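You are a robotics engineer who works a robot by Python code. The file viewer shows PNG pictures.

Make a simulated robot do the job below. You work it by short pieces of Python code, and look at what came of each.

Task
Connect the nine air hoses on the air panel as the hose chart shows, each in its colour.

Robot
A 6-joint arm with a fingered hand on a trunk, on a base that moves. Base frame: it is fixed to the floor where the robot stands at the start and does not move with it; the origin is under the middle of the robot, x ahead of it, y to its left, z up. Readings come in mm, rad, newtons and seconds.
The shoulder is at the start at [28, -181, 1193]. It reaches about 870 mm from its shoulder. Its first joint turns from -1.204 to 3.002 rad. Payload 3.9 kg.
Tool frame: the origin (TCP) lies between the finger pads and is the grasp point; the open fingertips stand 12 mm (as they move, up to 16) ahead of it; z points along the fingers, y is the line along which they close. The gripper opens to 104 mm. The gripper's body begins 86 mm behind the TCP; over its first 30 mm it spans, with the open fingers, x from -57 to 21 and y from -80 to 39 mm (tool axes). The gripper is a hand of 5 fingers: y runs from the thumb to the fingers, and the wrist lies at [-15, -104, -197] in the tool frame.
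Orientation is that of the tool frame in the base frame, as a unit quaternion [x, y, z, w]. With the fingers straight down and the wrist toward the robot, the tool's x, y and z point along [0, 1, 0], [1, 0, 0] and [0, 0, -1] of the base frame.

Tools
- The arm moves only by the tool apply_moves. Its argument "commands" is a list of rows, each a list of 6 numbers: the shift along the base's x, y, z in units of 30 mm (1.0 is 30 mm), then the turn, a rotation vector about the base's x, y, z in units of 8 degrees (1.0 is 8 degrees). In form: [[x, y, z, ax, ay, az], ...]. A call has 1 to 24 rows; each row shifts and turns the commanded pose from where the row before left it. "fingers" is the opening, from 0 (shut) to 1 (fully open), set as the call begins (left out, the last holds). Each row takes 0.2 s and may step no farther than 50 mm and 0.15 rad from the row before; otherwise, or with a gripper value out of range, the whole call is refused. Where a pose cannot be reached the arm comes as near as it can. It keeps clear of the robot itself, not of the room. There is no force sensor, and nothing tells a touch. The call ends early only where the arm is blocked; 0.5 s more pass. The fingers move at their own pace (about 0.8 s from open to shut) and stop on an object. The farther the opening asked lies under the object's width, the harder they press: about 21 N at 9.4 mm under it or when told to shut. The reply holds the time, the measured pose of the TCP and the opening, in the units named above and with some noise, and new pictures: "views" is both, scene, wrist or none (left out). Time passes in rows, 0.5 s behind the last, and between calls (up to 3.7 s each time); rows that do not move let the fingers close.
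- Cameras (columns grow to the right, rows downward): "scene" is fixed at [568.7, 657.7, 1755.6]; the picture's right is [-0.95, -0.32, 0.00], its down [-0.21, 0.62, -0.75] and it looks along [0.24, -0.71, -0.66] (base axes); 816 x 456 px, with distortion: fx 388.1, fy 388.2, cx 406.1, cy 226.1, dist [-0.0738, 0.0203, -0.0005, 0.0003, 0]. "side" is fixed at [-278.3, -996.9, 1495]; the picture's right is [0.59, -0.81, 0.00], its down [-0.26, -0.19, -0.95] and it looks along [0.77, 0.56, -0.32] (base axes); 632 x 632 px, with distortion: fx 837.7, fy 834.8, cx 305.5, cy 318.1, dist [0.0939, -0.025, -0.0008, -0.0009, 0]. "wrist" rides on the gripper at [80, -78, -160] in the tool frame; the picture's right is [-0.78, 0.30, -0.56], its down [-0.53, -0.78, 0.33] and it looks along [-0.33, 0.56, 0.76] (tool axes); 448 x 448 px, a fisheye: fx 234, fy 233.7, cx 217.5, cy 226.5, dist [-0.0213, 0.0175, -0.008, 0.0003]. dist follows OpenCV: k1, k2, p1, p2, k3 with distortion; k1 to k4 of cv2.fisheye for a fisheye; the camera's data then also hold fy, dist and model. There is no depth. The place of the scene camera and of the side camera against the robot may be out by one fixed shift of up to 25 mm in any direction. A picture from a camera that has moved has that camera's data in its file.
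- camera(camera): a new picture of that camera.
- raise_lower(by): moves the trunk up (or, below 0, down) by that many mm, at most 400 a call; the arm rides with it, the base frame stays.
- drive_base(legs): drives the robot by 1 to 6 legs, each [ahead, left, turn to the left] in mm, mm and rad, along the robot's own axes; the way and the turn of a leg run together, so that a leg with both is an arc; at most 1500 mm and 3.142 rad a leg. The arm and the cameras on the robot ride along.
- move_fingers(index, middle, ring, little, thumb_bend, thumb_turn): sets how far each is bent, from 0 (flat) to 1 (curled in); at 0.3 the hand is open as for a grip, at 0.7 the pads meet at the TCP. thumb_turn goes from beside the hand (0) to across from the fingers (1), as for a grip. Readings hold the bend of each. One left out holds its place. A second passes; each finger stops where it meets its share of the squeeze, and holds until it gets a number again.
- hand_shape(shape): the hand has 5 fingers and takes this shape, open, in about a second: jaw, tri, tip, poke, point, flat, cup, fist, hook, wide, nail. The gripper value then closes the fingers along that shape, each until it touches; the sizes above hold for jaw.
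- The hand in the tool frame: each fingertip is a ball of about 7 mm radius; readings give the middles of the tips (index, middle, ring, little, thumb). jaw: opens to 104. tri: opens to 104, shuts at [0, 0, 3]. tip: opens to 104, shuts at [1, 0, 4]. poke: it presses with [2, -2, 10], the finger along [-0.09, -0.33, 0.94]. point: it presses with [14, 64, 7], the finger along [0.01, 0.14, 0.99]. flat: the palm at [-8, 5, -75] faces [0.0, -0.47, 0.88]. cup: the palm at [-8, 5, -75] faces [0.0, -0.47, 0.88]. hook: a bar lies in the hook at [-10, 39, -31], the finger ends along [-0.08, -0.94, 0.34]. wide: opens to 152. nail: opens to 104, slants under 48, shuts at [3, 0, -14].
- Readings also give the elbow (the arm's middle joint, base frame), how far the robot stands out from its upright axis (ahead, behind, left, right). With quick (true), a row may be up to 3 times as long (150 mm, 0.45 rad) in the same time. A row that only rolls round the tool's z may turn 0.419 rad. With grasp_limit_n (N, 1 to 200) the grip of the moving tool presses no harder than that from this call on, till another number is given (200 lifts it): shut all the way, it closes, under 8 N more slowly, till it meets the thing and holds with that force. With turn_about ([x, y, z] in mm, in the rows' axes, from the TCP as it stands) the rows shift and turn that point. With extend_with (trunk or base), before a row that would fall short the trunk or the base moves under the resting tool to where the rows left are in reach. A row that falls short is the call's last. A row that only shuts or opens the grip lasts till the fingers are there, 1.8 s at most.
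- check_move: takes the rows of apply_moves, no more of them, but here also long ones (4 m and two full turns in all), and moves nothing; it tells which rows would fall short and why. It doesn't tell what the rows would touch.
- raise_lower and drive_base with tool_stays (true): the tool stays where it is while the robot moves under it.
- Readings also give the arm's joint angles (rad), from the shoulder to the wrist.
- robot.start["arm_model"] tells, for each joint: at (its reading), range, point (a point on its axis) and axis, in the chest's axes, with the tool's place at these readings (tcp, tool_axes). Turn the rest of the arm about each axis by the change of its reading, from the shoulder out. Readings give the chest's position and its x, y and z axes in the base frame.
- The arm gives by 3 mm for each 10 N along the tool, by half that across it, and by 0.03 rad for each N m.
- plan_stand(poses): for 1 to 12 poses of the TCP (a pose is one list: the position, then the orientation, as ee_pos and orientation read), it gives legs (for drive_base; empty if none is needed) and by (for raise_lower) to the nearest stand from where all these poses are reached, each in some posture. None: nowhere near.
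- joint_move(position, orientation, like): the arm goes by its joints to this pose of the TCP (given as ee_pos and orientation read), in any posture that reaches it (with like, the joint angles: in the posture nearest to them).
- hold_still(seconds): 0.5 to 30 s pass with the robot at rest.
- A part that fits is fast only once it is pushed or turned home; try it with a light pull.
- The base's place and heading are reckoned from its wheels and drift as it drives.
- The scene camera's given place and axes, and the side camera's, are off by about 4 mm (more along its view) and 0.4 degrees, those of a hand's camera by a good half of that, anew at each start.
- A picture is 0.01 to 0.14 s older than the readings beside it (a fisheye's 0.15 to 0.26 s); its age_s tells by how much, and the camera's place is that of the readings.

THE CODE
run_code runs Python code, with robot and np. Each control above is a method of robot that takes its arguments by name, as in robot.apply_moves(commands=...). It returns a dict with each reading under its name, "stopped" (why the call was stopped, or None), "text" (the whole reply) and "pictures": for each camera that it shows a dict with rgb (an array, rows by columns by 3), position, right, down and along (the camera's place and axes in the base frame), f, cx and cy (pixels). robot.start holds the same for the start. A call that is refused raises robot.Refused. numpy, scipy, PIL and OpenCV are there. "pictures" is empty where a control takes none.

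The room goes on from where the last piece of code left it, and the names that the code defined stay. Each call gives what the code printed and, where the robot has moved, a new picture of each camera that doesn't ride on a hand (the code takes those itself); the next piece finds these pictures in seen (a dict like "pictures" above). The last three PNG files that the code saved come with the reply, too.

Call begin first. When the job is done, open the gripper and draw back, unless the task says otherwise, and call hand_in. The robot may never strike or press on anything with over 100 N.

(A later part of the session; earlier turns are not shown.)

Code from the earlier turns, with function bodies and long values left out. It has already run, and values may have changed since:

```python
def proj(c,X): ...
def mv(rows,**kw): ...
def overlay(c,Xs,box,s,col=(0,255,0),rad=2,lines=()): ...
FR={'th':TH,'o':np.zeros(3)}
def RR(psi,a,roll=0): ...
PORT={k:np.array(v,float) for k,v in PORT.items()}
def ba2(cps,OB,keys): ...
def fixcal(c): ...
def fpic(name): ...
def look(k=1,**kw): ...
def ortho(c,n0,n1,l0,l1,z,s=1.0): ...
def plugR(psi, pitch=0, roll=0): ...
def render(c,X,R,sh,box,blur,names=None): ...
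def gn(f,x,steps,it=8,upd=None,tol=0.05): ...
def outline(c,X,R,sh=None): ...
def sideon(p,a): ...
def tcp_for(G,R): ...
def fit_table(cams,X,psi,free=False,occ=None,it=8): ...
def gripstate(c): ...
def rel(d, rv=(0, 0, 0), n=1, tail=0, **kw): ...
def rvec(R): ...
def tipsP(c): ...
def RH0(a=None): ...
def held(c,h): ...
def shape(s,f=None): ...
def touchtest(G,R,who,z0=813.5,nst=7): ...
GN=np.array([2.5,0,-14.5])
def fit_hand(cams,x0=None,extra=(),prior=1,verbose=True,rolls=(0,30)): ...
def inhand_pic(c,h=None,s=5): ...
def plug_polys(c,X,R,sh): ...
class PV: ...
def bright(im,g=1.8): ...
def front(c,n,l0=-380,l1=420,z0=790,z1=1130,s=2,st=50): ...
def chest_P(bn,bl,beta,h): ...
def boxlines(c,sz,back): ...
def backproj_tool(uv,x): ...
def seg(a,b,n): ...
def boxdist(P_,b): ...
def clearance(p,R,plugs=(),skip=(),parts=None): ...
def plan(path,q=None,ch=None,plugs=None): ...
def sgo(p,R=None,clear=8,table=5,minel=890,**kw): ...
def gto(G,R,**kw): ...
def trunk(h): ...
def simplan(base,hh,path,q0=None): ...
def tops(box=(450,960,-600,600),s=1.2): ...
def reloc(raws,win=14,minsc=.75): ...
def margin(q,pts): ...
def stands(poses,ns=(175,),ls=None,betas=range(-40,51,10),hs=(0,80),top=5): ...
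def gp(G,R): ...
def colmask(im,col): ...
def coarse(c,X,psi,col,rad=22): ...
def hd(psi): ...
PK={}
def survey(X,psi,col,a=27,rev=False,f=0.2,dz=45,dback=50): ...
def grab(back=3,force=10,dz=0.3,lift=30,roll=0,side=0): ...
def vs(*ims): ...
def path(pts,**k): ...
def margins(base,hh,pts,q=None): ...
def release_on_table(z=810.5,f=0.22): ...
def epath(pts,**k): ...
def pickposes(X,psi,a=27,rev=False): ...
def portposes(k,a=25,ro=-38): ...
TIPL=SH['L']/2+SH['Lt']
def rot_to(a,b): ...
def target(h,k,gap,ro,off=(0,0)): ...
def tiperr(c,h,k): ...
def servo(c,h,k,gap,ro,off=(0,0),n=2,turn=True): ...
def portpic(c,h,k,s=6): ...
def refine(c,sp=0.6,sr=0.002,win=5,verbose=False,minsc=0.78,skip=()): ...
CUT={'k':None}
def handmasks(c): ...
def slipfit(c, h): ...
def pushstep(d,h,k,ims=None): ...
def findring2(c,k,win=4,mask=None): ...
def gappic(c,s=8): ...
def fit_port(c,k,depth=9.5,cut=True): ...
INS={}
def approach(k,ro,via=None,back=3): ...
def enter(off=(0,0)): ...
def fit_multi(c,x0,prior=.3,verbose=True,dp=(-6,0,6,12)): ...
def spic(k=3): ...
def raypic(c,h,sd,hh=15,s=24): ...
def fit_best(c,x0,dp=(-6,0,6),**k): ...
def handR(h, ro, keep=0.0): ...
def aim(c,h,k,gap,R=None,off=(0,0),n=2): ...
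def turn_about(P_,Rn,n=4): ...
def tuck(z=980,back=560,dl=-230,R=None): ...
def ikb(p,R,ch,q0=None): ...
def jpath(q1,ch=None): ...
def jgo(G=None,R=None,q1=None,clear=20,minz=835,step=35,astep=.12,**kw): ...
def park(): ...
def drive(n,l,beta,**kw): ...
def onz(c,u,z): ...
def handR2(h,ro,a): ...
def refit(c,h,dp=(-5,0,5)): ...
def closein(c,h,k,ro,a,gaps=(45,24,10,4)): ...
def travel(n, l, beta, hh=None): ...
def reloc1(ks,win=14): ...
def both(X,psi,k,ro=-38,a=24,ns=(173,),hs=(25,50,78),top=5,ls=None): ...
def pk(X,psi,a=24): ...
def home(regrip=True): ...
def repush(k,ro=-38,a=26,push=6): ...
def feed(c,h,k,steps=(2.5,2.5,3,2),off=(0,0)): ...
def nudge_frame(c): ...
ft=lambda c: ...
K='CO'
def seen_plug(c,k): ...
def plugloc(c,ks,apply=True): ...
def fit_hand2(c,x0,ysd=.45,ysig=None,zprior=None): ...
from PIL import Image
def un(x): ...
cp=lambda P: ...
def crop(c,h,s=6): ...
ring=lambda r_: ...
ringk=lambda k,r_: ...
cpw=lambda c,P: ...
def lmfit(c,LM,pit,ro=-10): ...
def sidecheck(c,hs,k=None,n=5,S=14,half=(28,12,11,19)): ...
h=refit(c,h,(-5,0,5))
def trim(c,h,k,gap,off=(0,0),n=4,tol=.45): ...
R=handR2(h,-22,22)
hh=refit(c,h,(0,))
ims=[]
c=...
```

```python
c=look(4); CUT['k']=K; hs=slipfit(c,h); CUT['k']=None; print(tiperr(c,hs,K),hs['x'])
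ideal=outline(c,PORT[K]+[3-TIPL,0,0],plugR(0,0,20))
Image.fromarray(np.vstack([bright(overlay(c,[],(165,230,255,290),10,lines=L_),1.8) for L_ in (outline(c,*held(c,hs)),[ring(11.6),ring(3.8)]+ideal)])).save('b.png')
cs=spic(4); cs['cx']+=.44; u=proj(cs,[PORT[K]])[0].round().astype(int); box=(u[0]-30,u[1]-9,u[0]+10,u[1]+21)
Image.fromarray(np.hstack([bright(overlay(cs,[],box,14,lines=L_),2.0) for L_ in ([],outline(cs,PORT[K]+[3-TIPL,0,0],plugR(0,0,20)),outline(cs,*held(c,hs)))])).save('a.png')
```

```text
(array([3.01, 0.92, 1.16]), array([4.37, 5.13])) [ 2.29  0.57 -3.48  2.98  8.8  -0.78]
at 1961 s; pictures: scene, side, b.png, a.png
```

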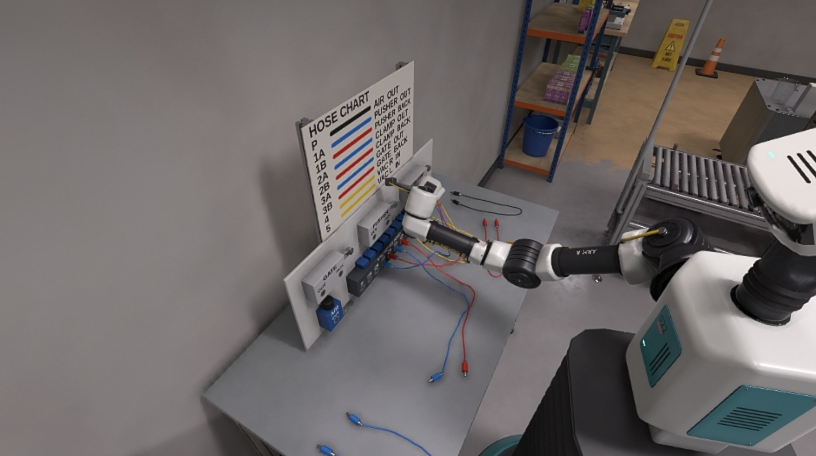

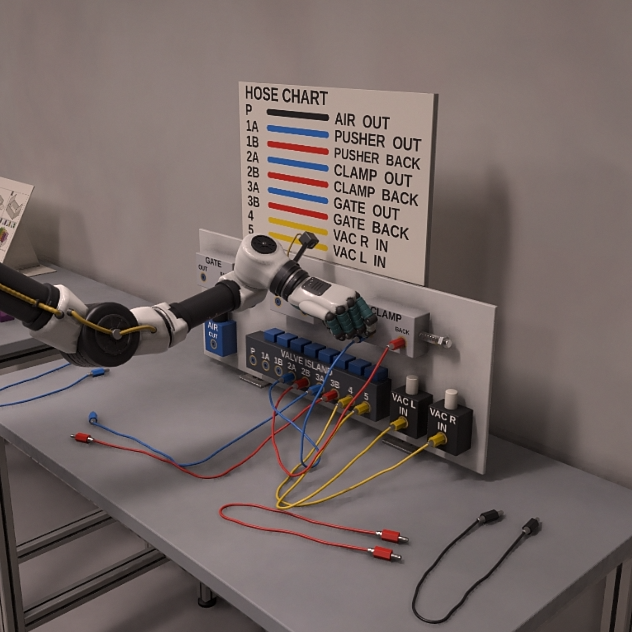

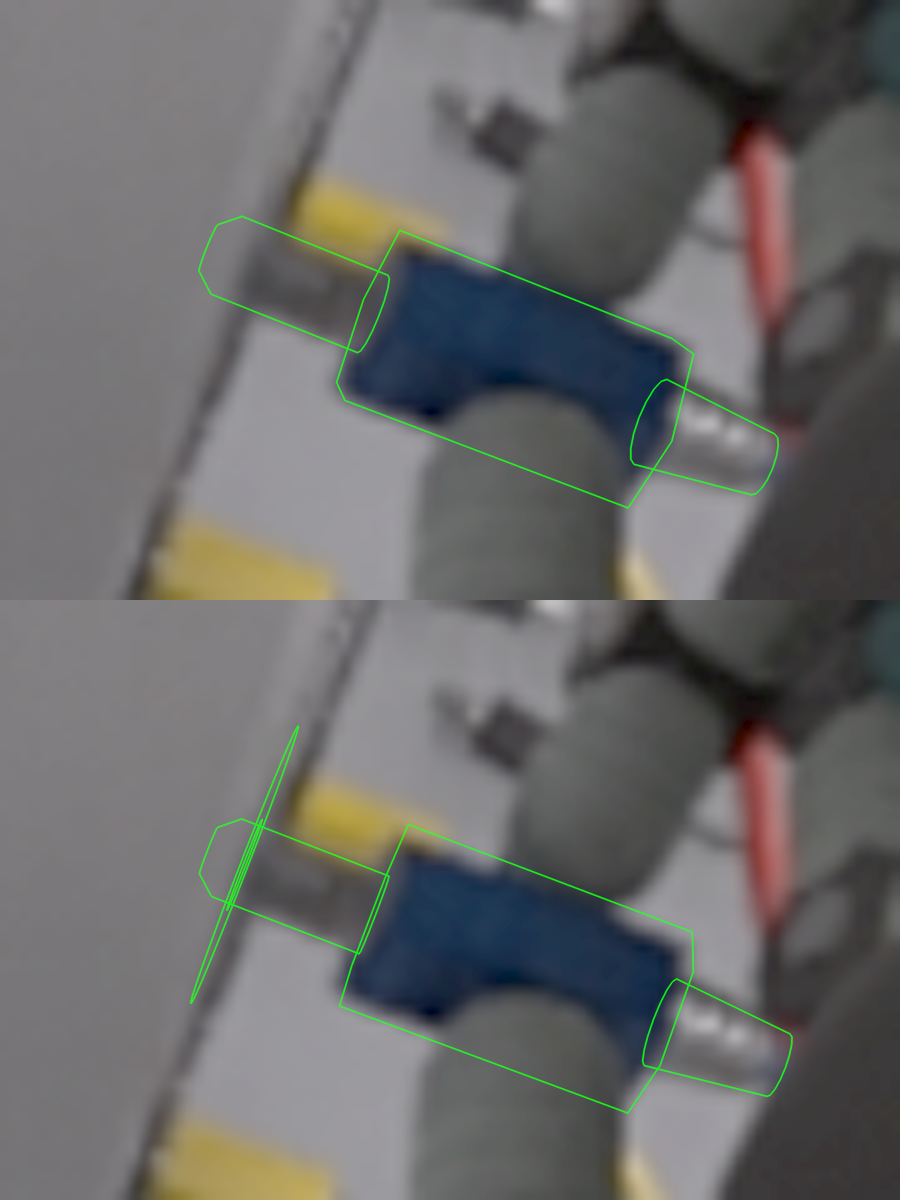

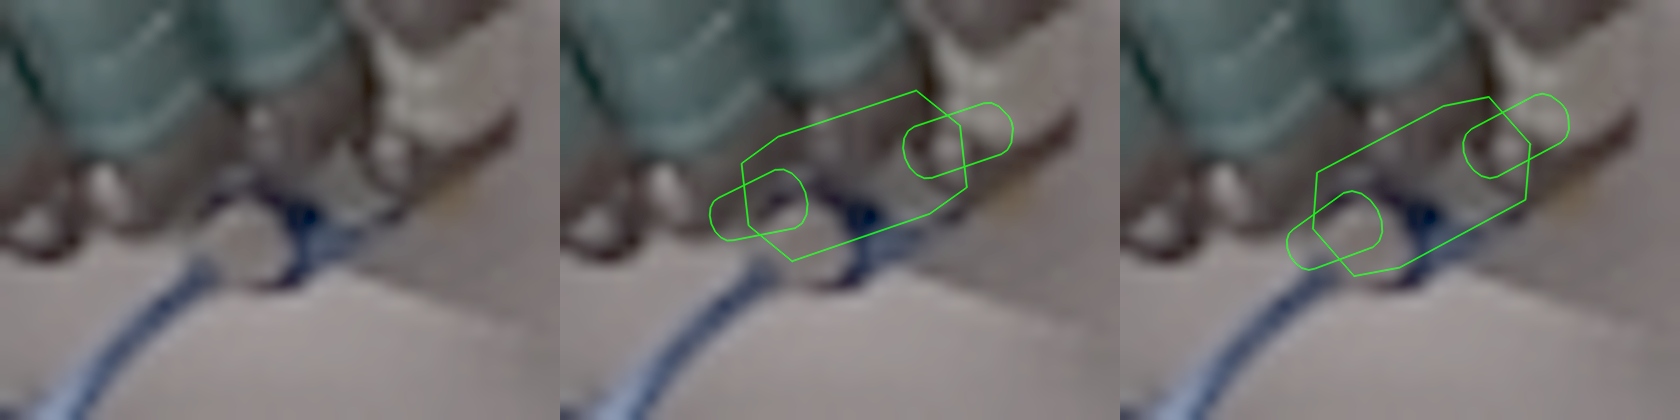

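```python
def both2(c,d):
    cs=spic(2); cs['cx']+=.3; u=proj(cs,[PORT[K]])[0].round().astype(int); box=(u[0]-30,u[1]-9,u[0]+10,u[1]+21)
    return np.hstack([bright(overlay(c,[],(165,225,255,295),6,lines=outline(c,PORT[K]+[d-TIPL,0,0],plugR(0,0,20))),1.8),bright(overlay(cs,[],box,14,lines=outline(cs,PORT[K]+[d-TIPL,0,0],plugR(0,0,20))),2.0)])
ims=[]
for d in ([0,1.5,1.5],[.5,1.3,1.3]):
    rel(d,n=2); c=look(2); CUT['k']=K; hs=slipfit(c,h); CUT['k']=None; h['xs']=hs['x']; print(tiperr(c,h,K)[0],c['width'],'slip',(hs['x']-h['x']).round(1),tiperr(c,hs,K),'body',held(c,hs)[0]-PORT[K]); ims.append(both2(c,tiperr(c,hs,K)[0][0]))
Image.fromarray(np.vstack(ims)).save('a.png')
```

```text
[5.3  1.05 4.16] 8.0 slip [-1.9  0.3 -0.5  1.4 -7.3  8.4] (array([3.75, 0.55, 0.37]), array([2.76, 2.92])) body [-21.88  -0.69  -0.94]
[5.2  1.51 4.58] 7.9 slip [-1.8  0.1 -0.5  0.8 -8.8  9.2] (array([3.79, 0.36, 0.32]), array([1.66, 1.59])) body [-21.89  -0.38  -0.39]
at 1966 s; pictures: scene, side, a.png
```

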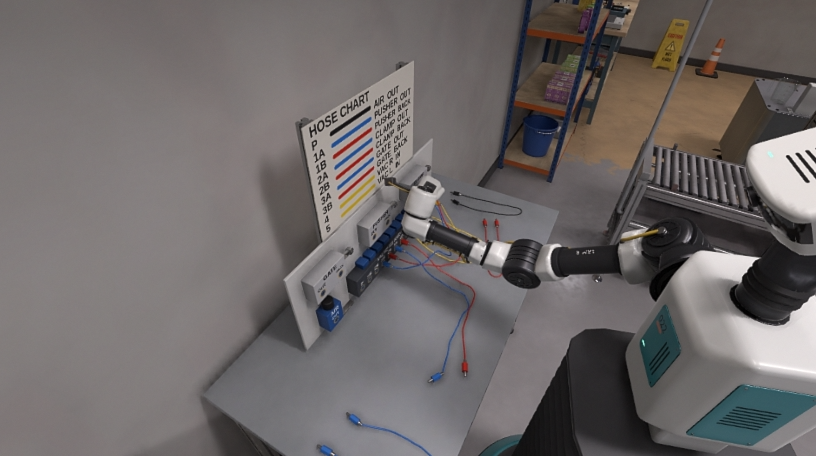

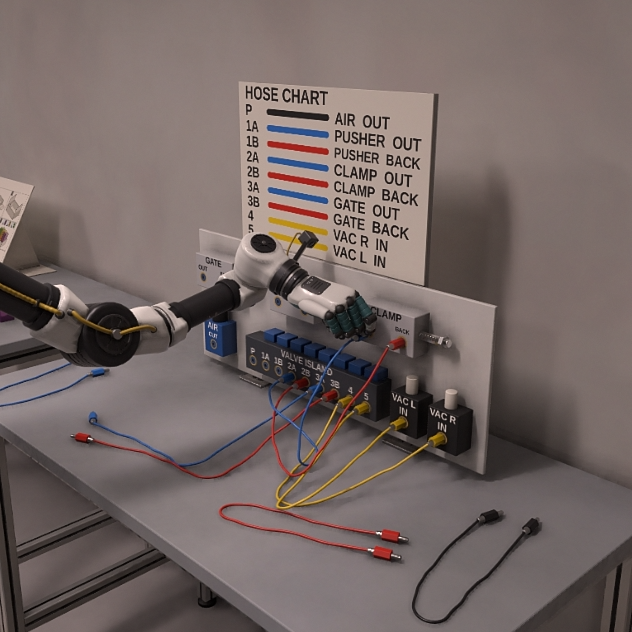

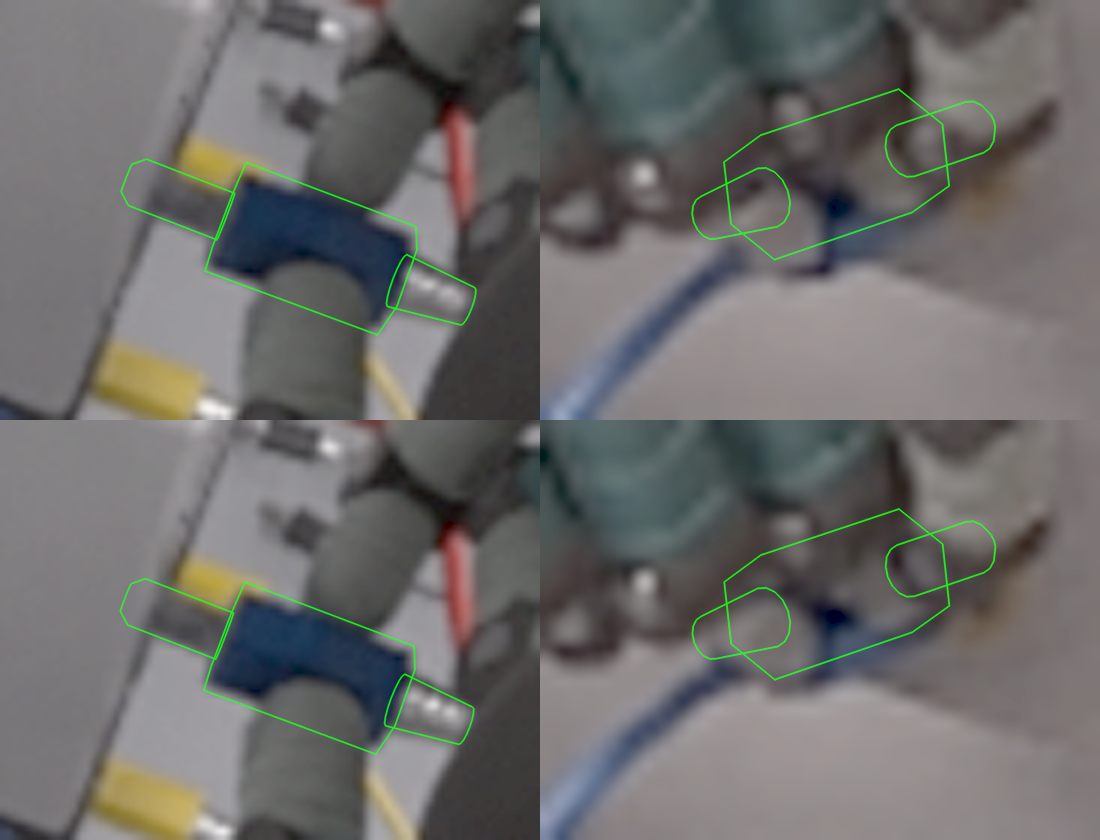

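```python
ims=[]
for d in ([2,.5,.2],[2.5,0,0]):
    rel(d,n=2); c=look(2); CUT['k']=K; hs=slipfit(c,h); CUT['k']=None; h['xs']=hs['x']; print(tiperr(c,h,K)[0],c['width'],'slip',(hs['x']-h['x']).round(1),tiperr(c,hs,K),'body',held(c,hs)[0]-PORT[K]); ims.append(both2(c,tiperr(c,hs,K)[0][0]))
    if (hs['x']-h['x'])[0]<-3.5 or c['width']<6.5: print('blocked'); break
Image.fromarray(np.vstack(ims)).save('a.png')
```

```text
[7.39 3.82 6.19] 7.8 slip [ -1.8  -0.1  -0.4   0.1 -10.5   9.6] (array([6.04, 1.94, 1.62]), array([0.27, 0.39])) body [-19.66   1.82   1.45]
[9.52 3.25 6.8 ] 7.9 slip [ -2.2  -0.2  -0.4   1.2 -11.1   9.1] (array([7.76, 1.64, 1.75]), array([ 1.22, -0.69])) body [-17.93   1.09   2.05]
at 1971 s; pictures: scene, side, a.png
```

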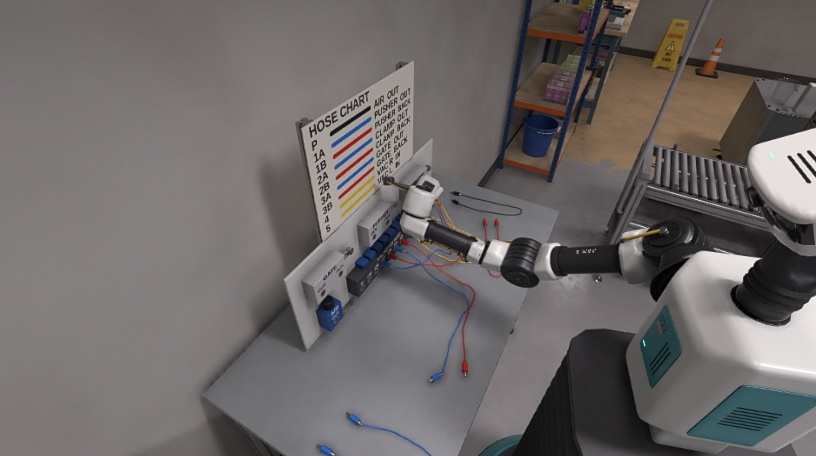

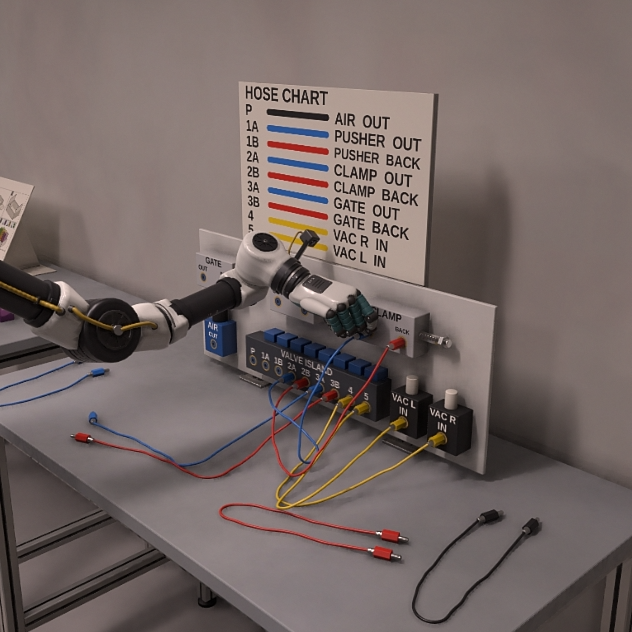

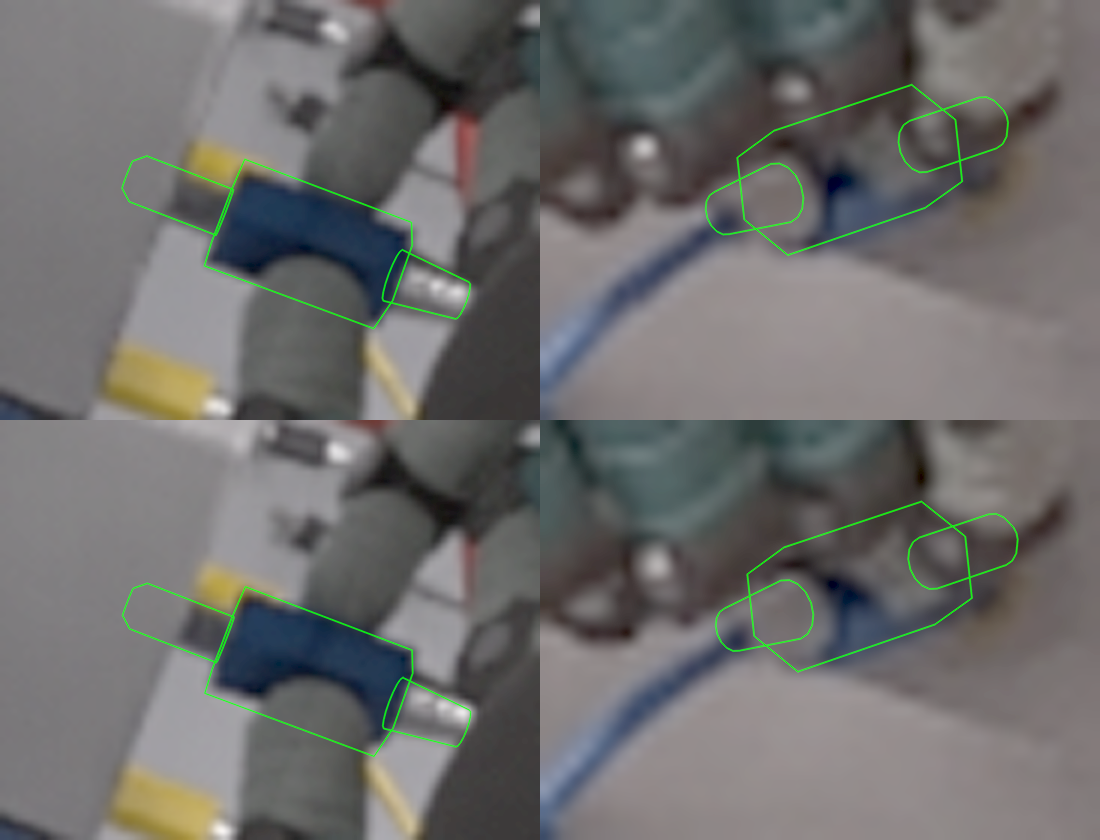

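```python
rel([1.5,-.5,-.8],n=2); c=look(1); CUT['k']=K; hs=slipfit(c,h); CUT['k']=None; d=tiperr(c,hs,K)[0][0]; print(d)
INS.update(k=K,d=d); INS['in']=True
im=home(); Image.fromarray(im).save('a.png'); FR['o'][2]=0
```

```text
8.5790499483237
 regrip depth 7.7 g [-0.2  0.6  4.2]
 depth 7.9 grip [-3.5  1.5  2.9] lag 2.3 w 8.7
 depth 7.7 grip [-2.7  1.5  3. ] lag 4.6 w 8.7
 depth 8.2 grip [-1.5  1.9  3.5] lag 6.0 w 8.8
 depth 8.2 grip [-0.7  1.1  3. ] lag 7.8 w 9.3
 depth 7.9 grip [-0.5  0.8  3.3] lag 9.3 w 9.2
NOT HOME
at 1983 s; pictures: scene, side, a.png
```

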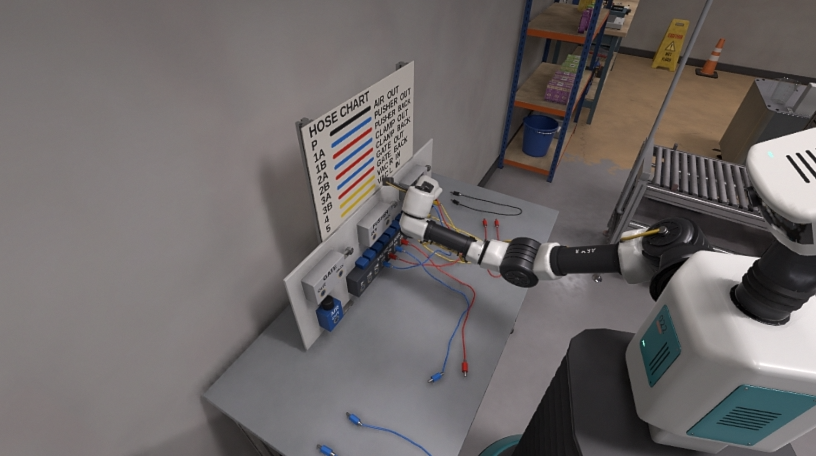

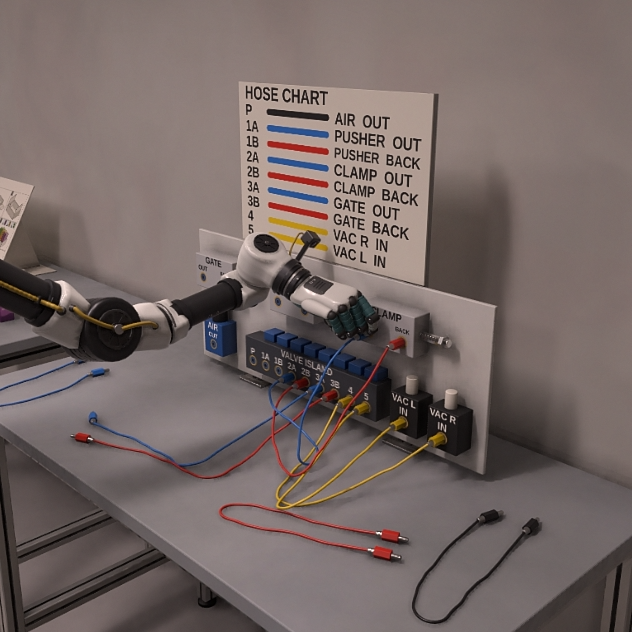

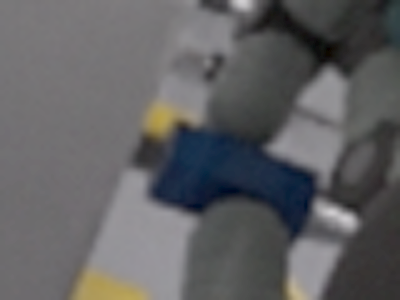

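```python
mv([[0]*6]*2,fingers=0.21); c=look(1); G=gripstate(c); R=RR(0,28,-22)
rel(G+[-3,0,0]-R@GN-c['tp'],rvec(R@c['tR'].T),n=3); c=look(3); print(len(c['ob']),c['tp']-c['rp']); nudge_frame(c); c=look(2)
x,rms,(Xp,Rp,_)=fit_port(c,K,8); print(x.round(1),rms,gripstate(c)-Xp,(tipsP(c)-Xp).round(1))
Image.fromarray(np.vstack([bright(overlay(c,[],(160,225,260,295),9,lines=L_),1.7) for L_ in ([],[ring(11.6)]+outline(c,Xp,Rp))])).save('b.png')
```

```text
0 [0. 0. 0.]
[ 8.3  0.4 -0.5 -1.2  2.2 36.9] 4.082057138998135 [-2.45 -1.27  1.85] [[ -1.9 -18.5   7.7]
 [ -3.   15.9  -4.1]]
at 1989 s; pictures: scene, side, b.png
```

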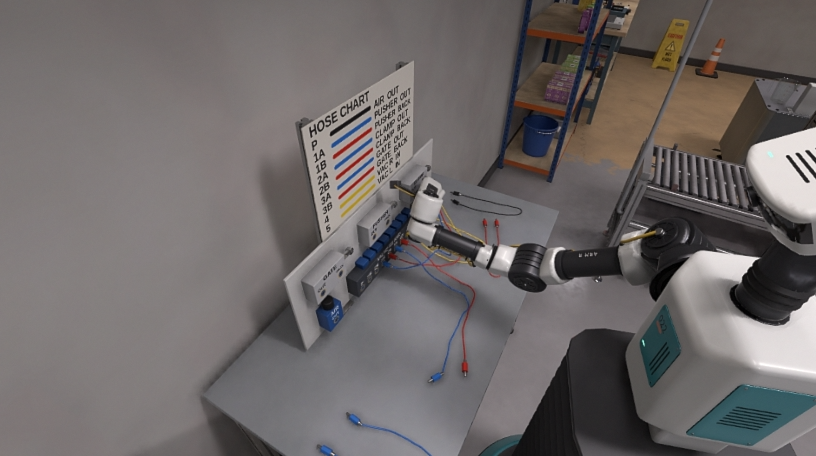

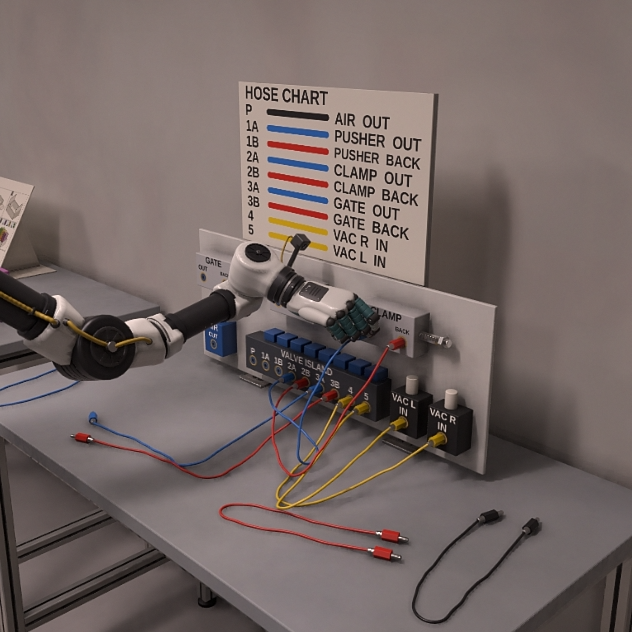

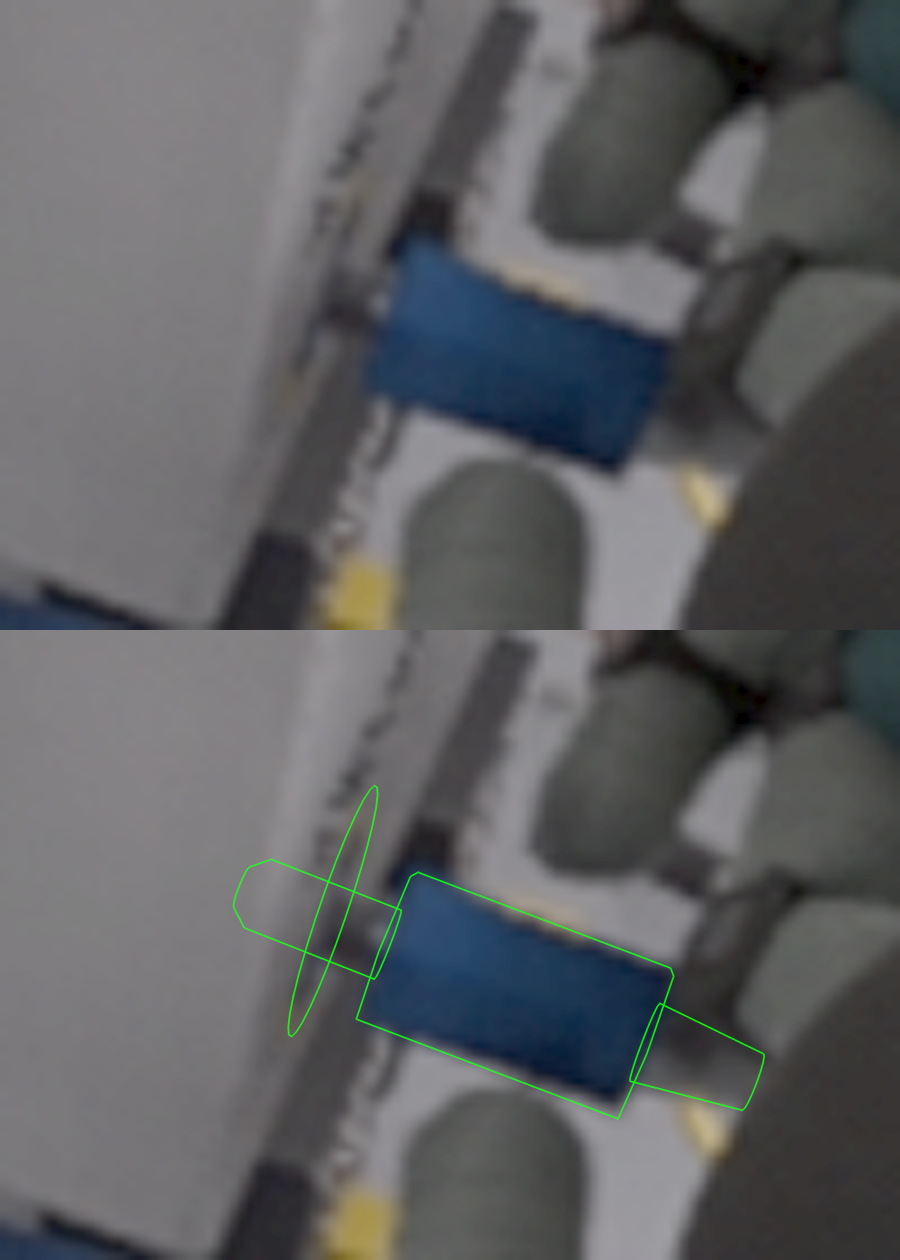

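```python
g=gripstate(c)-Xp; rel(np.array([-4.5,-.3,-.8])-g,n=3); c=look(1); print(gripstate(c)-Xp)
INS.update(k=K,d=8.2); INS['in']=True
im=home(regrip=False); Image.fromarray(im).save('a.png')
```

```text
[-5.09  0.26 -0.11]
 depth 8.4 grip [-4.2 -0.6  0.3] lag 1.4 w 10.3
 depth 8.7 grip [-3.2 -0.9  0.2] lag 3.2 w 10.4
 depth 9.4 grip [-2.9  0.1  0.8] lag 5.0 w 10.5
 depth 13.7 grip [-3.3  1.5  1.2] lag 4.2 w 10.6
 depth 13.5 grip [-2.7  1.2  0.8] lag 6.7 w 10.6
 after light pull 13.1
CO FINAL [13.42  0.27 -0.23 -0.73  2.01] 5.1 rings 0
at 2009 s; pictures: scene, side, a.png
```

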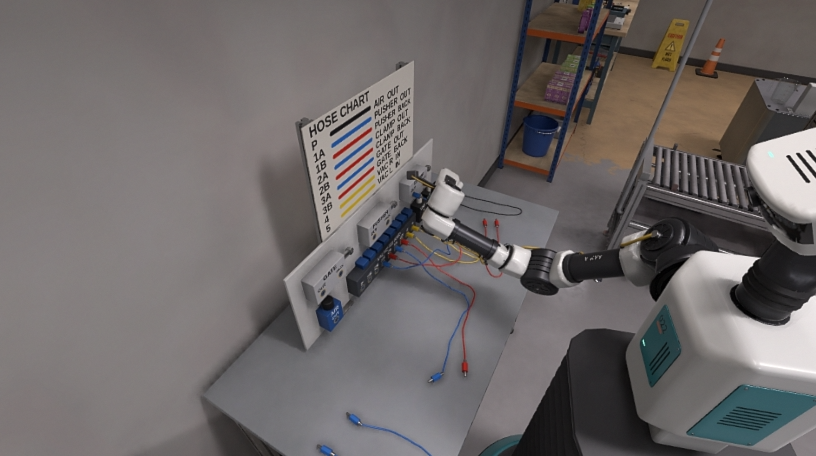

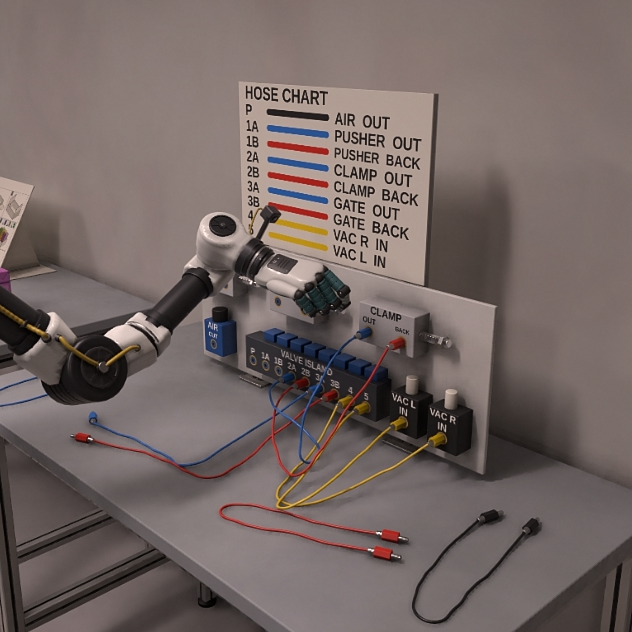

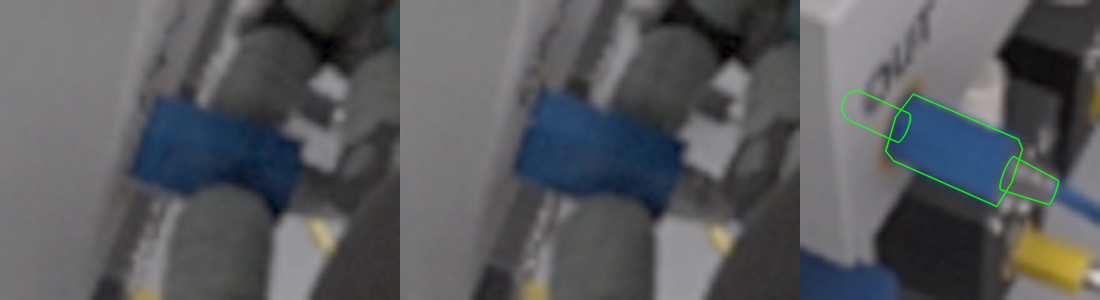

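```python
c=look(3)
for k in ('CO','CB'):
    x,rms,_=fit_port(c,k,13.5); print(k,x[:5].round(2),round(rms,1))
Image.fromarray(tops((460,920,-600,600),1.1)).save('a.png')
```

```text
CO [13.4   0.11 -0.05 -0.12  2.35] 5.1
CB [13.56  0.09 -0.08 -0.49  2.1 ] 5.7
at 2011 s; pictures: scene, side, a.png
```

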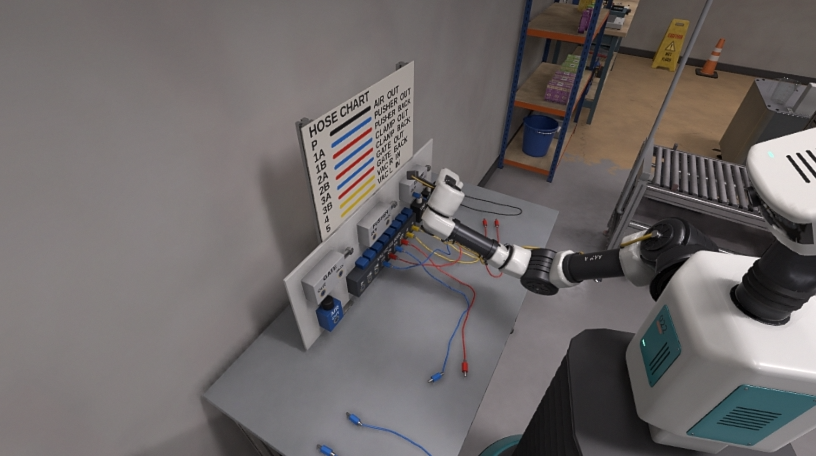

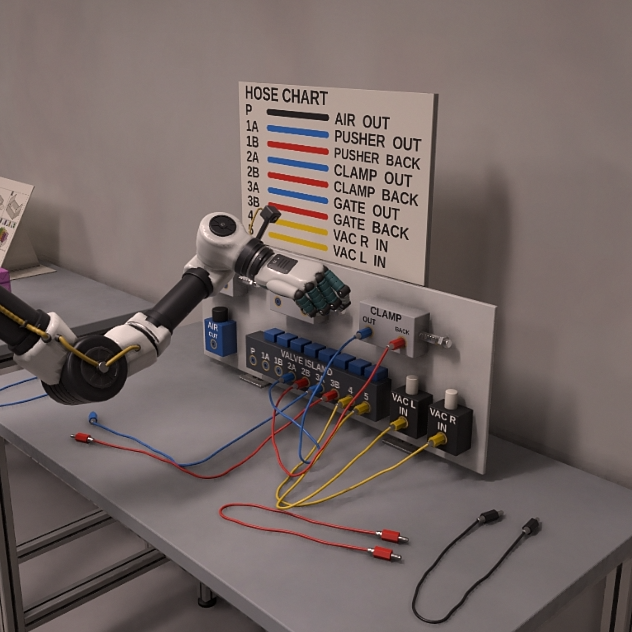

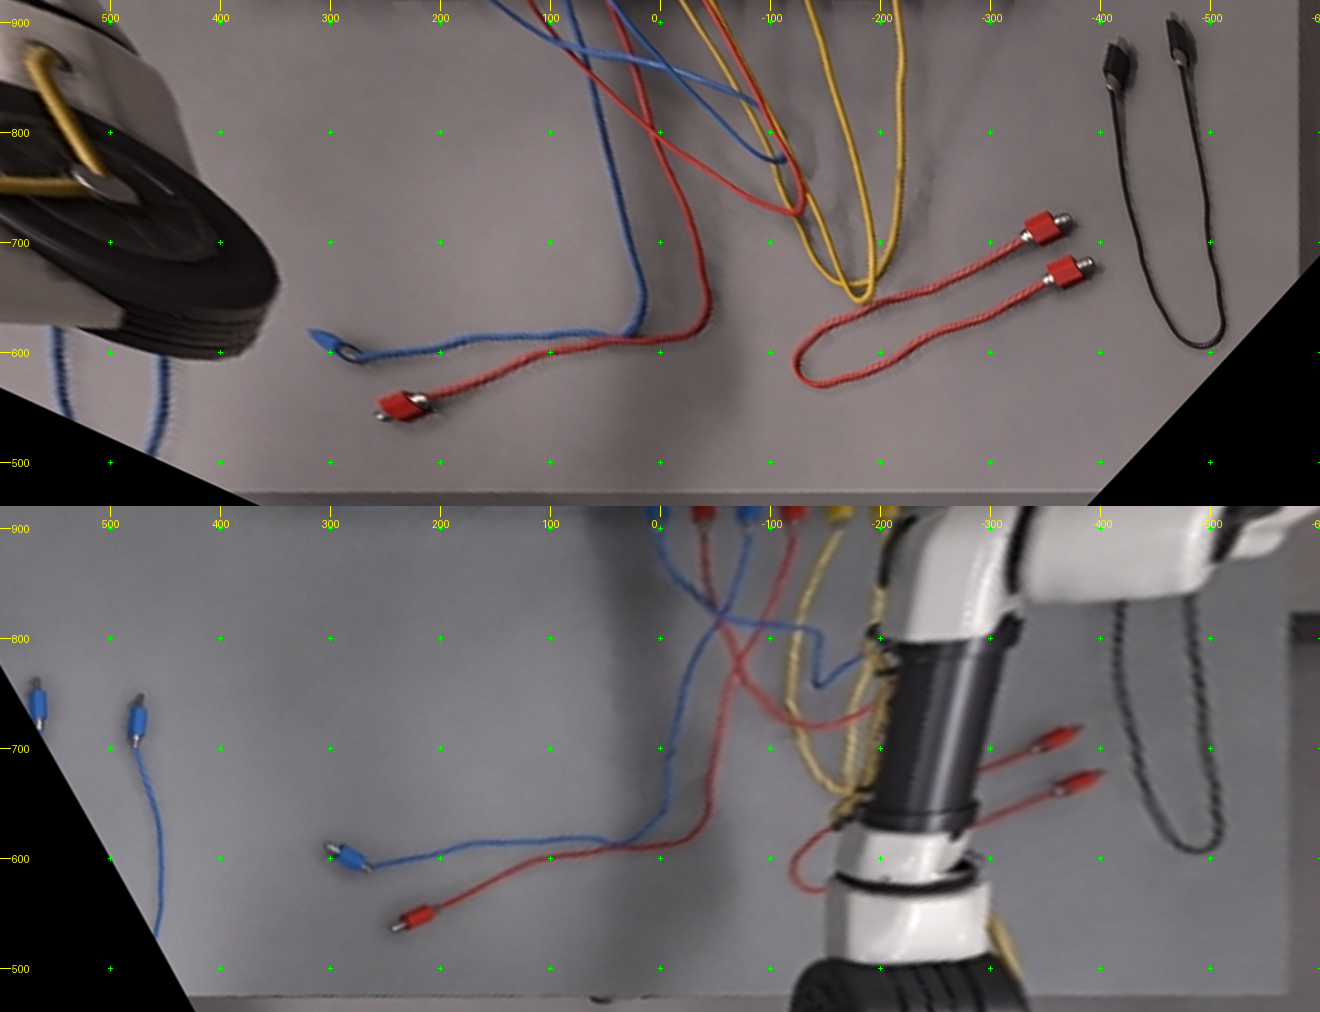

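```python
import time; t=time.time()
for X,psi in (((708,-358),-62),((708,-358),-47),((670,-380),-53)):
    for a_ in (0,12):
        P_=[gp(G,R) for G,R in pk(X,psi,a_)[1:]]
        print(X,psi,a_,stands(P_,ns=(170,),ls=np.arange(-300,401,100),betas=range(-50,21,10),hs=(0,80),top=2),round(time.time()-t))
```

```text
(708, -358) -62 0 [] 1
(708, -358) -62 12 [] 3
(708, -358) -47 0 [] 5
(708, -358) -47 12 [(np.float64(0.25), 170, 0, 0, 80, [0.9, 0.0, 0.3, -0.6, -1.6, 2.5]), (np.float64(0.19), 170, 100, 10, 80, [0.7, 0.3, 0.5, -0.3, -1.6, 2.4])] 7
(670, -380) -53 0 [] 9
(670, -380) -53 12 [(np.float64(0.47), 170, 200, 20, 80, [0.5, 0.7, 0.5, 0.0, -1.5, 2.4]), (np.float64(0.18), 170, 100, 0, 80, [0.9, 0.2, 0.3, -0.5, -1.5, 2.5])] 11
at 2011 s; pictures: none, as the robot has not moved
```

```python
X=(670,-380)
for psi in (-53,-58,-63):
    for a_ in (12,20,26):
        P_=[gp(G,R) for G,R in pk(X,psi,a_)[1:]]
        print(psi,a_,stands(P_,ns=(172,),ls=np.arange(80,321,40),betas=range(5,36,5),hs=(40,80),top=2))
```

```text
-53 12 [(np.float64(0.53), 172, 240, 20, 40, [0.5, 0.8, 0.6, 0.1, -1.6, 2.3]), (np.float64(0.47), 172, 200, 20, 80, [0.5, 0.7, 0.6, 0.1, -1.5, 2.4])]
-53 20 [(np.float64(0.68), 172, 240, 10, 40, [0.7, 0.6, 0.5, -0.2, -1.4, 2.4]), (np.float64(0.68), 172, 160, 5, 80, [0.7, 0.4, 0.5, -0.4, -1.5, 2.5])]
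-53 26 [(np.float64(0.98), 172, 160, 5, 80, [0.7, 0.4, 0.6, -0.5, -1.5, 2.6]), (np.float64(0.9), 172, 200, 10, 80, [0.6, 0.5, 0.6, -0.3, -1.4, 2.6])]
-58 12 [(np.float64(0.42), 172, 200, 25, 80, [0.4, 0.8, 0.6, 0.2, -1.6, 2.5]), (np.float64(0.15), 172, 160, 25, 80, [0.3, 0.8, 0.9, 0.3, -1.7, 2.6])]
-58 20 [(np.float64(0.54), 172, 200, 15, 80, [0.6, 0.6, 0.4, -0.2, -1.5, 2.6]), (np.float64(0.49), 172, 240, 20, 40, [0.4, 0.8, 0.7, 0.1, -1.6, 2.5])]
-58 26 [(np.float64(0.7), 172, 200, 15, 80, [0.5, 0.6, 0.6, -0.2, -1.5, 2.7]), (np.float64(0.63), 172, 240, 10, 40, [0.7, 0.6, 0.5, -0.3, -1.4, 2.5])]
-63 12 [(np.float64(-0.04), 172, 200, 25, 40, [0.3, 0.9, 0.8, 0.4, -1.8, 2.6]), (np.float64(-0.05), 172, 160, 25, 80, [0.3, 0.8, 0.7, 0.3, -1.7, 2.6])]
-63 20 [(np.float64(0.33), 172, 200, 20, 80, [0.6, 0.7, 0.4, -0.0, -1.5, 2.6]), (np.float64(0.29), 172, 240, 20, 40, [0.6, 0.8, 0.5, 0.0, -1.5, 2.5])]
-63 26 [(np.float64(0.45), 172, 160, 10, 80, [0.7, 0.4, 0.5, -0.4, -1.5, 2.7]), (np.float64(0.44), 172, 240, 15, 40, [0.7, 0.7, 0.5, -0.2, -1.5, 2.6])]
at 2011 s; pictures: none, as the robot has not moved
```

```python
X=(670,-380)
lift=[((640,-370,900),RR(-50,26)),((620,-350,1000),RR(-30,40)),((610,-340,1150),RR(-10,60)),((600,-330,1300),RR(10,75)),((600,-330,1420),RR(20,80))]
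for b_ in ((172,200,15),(172,170,12),(172,180,8)):
    print(b_,margins(b_,78,pk(X,-58)+lift))
```

```text
(172, 200, 15) ['-0.1[0.3, 0.7, 1.3, 0.1, -2.0, 2.7]', '0.6[0.3, 0.6, 1.2, -0.0, -1.9, 2.7]', '0.9[0.6, 0.6, 0.6, -0.2, -1.5, 2.6]', '0.7[0.1, 0.8, 1.4, 0.1, -1.8, 2.6]', 'X', 'X', 'X', 'X']
(172, 170, 12) ['X', '0.4[0.4, 0.5, 1.2, -0.2, -1.9, 2.6]', '1.1[0.6, 0.5, 0.6, -0.3, -1.6, 2.6]', '0.4[0.2, 0.7, 1.4, -0.1, -1.9, 2.5]', 'X', 'X', 'X', 'X']
(172, 180, 8) ['0.0[0.5, 0.5, 1.2, -0.3, -2.0, 2.5]', '0.8[0.5, 0.4, 1.1, -0.3, -1.8, 2.6]', '0.5[0.7, 0.4, 0.4, -0.4, -1.4, 2.6]', '0.7[0.4, 0.6, 1.3, -0.2, -1.8, 2.4]', '0.8[-0.1, 0.9, 1.9, -0.0, -1.8, 2.6]', 'X', 'X', 'X']
at 2011 s; pictures: none, as the robot has not moved
```

```python
lift=[((650,-370,900),RR(-20,24)),((630,-350,1000),RR(0,40)),((620,-340,1150),RR(10,60)),((610,-330,1300),RR(15,75)),((610,-330,1420),RR(20,80))]
print(stands([gp(G,R) for G,R in lift],ns=(-150,-100,-50,0,50),ls=np.arange(-200,201,100),betas=range(-10,31,10),hs=(78,),top=6))
travel(172,185,11,78)
```

```text
[(np.float64(1.4), 0, 0, 10, 78, [1.0, 0.5, 2.0, 0.0, -1.6, 1.8]), (np.float64(1.39), 50, 100, 0, 78, [1.0, 0.7, 2.0, 0.3, -1.5, 1.8]), (np.float64(1.29), -50, -200, 30, 78, [1.0, 0.3, 2.0, -0.5, -1.7, 1.7]), (np.float64(1.26), -50, -100, 20, 78, [1.0, 0.4, 1.9, -0.3, -1.6, 1.7]), (np.float64(1.18), 0, -100, 20, 78, [1.0, 0.4, 2.1, -0.2, -1.7, 1.7]), (np.float64(0.9), 50, 0, 10, 78, [0.9, 0.7, 2.2, 0.1, -1.7, 1.9])]
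base [169.7 266.8  11.4]
base [165.8 185.1  11.4]
tcp [693.19 -50.89 960.5 ] w 22.1 q [ 0.2   0.22  2.07 -0.17 -1.65  1.03] elbow [317.18 -42.61 961.3 ] trunk -376.0
at 2018 s; pictures: scene, side
```

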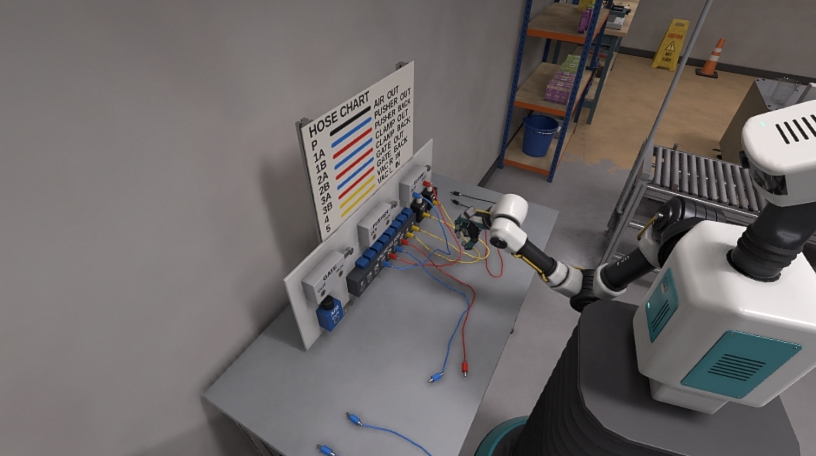

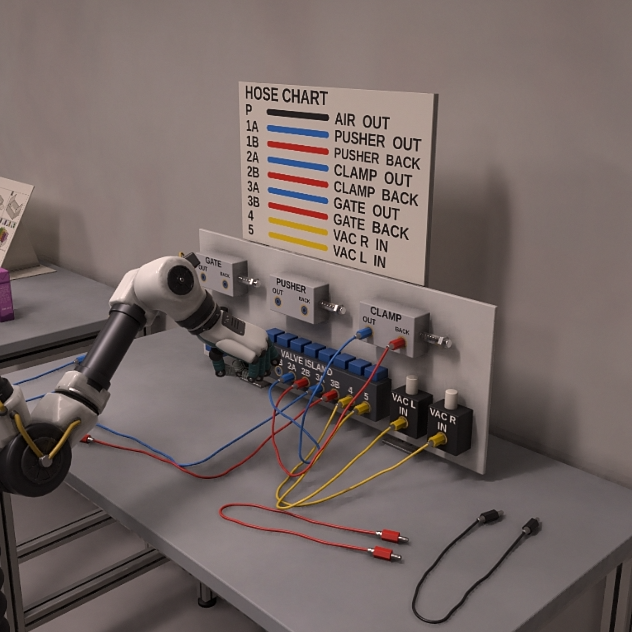

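```python
pts=[((650,-200,975),RR(5,20)),((645,-335,910),RR(-45,24))]
print(plan([gp(G,R) for G,R in pts]))
for G,R in pts: gto(G,R,fingers=0.2)
im=survey((670,-380),-56,'red',a=24,dback=35); Image.fromarray(im).save('a.png'); Image.fromarray(PK['c']['rgb']).resize((896,896)).save('b.png')
```

```text
{'q': array([ 0.28,  0.62,  0.  ,  1.4 , -0.14, -1.92,  2.41]), 'elbow': 960, 'clear': (135.1, 'index', 'ferCO'), 'table': 101.4, 'q2': 0.27}
plug [ 667.74 -372.81  806.9 ] -65.3 score 0.99 rms [4.8] | free [ 667.64 -372.87  806.56] -65.5 [-1.16 -4.93] rings 0
at 2024 s; pictures: scene, side, a.png, b.png
```

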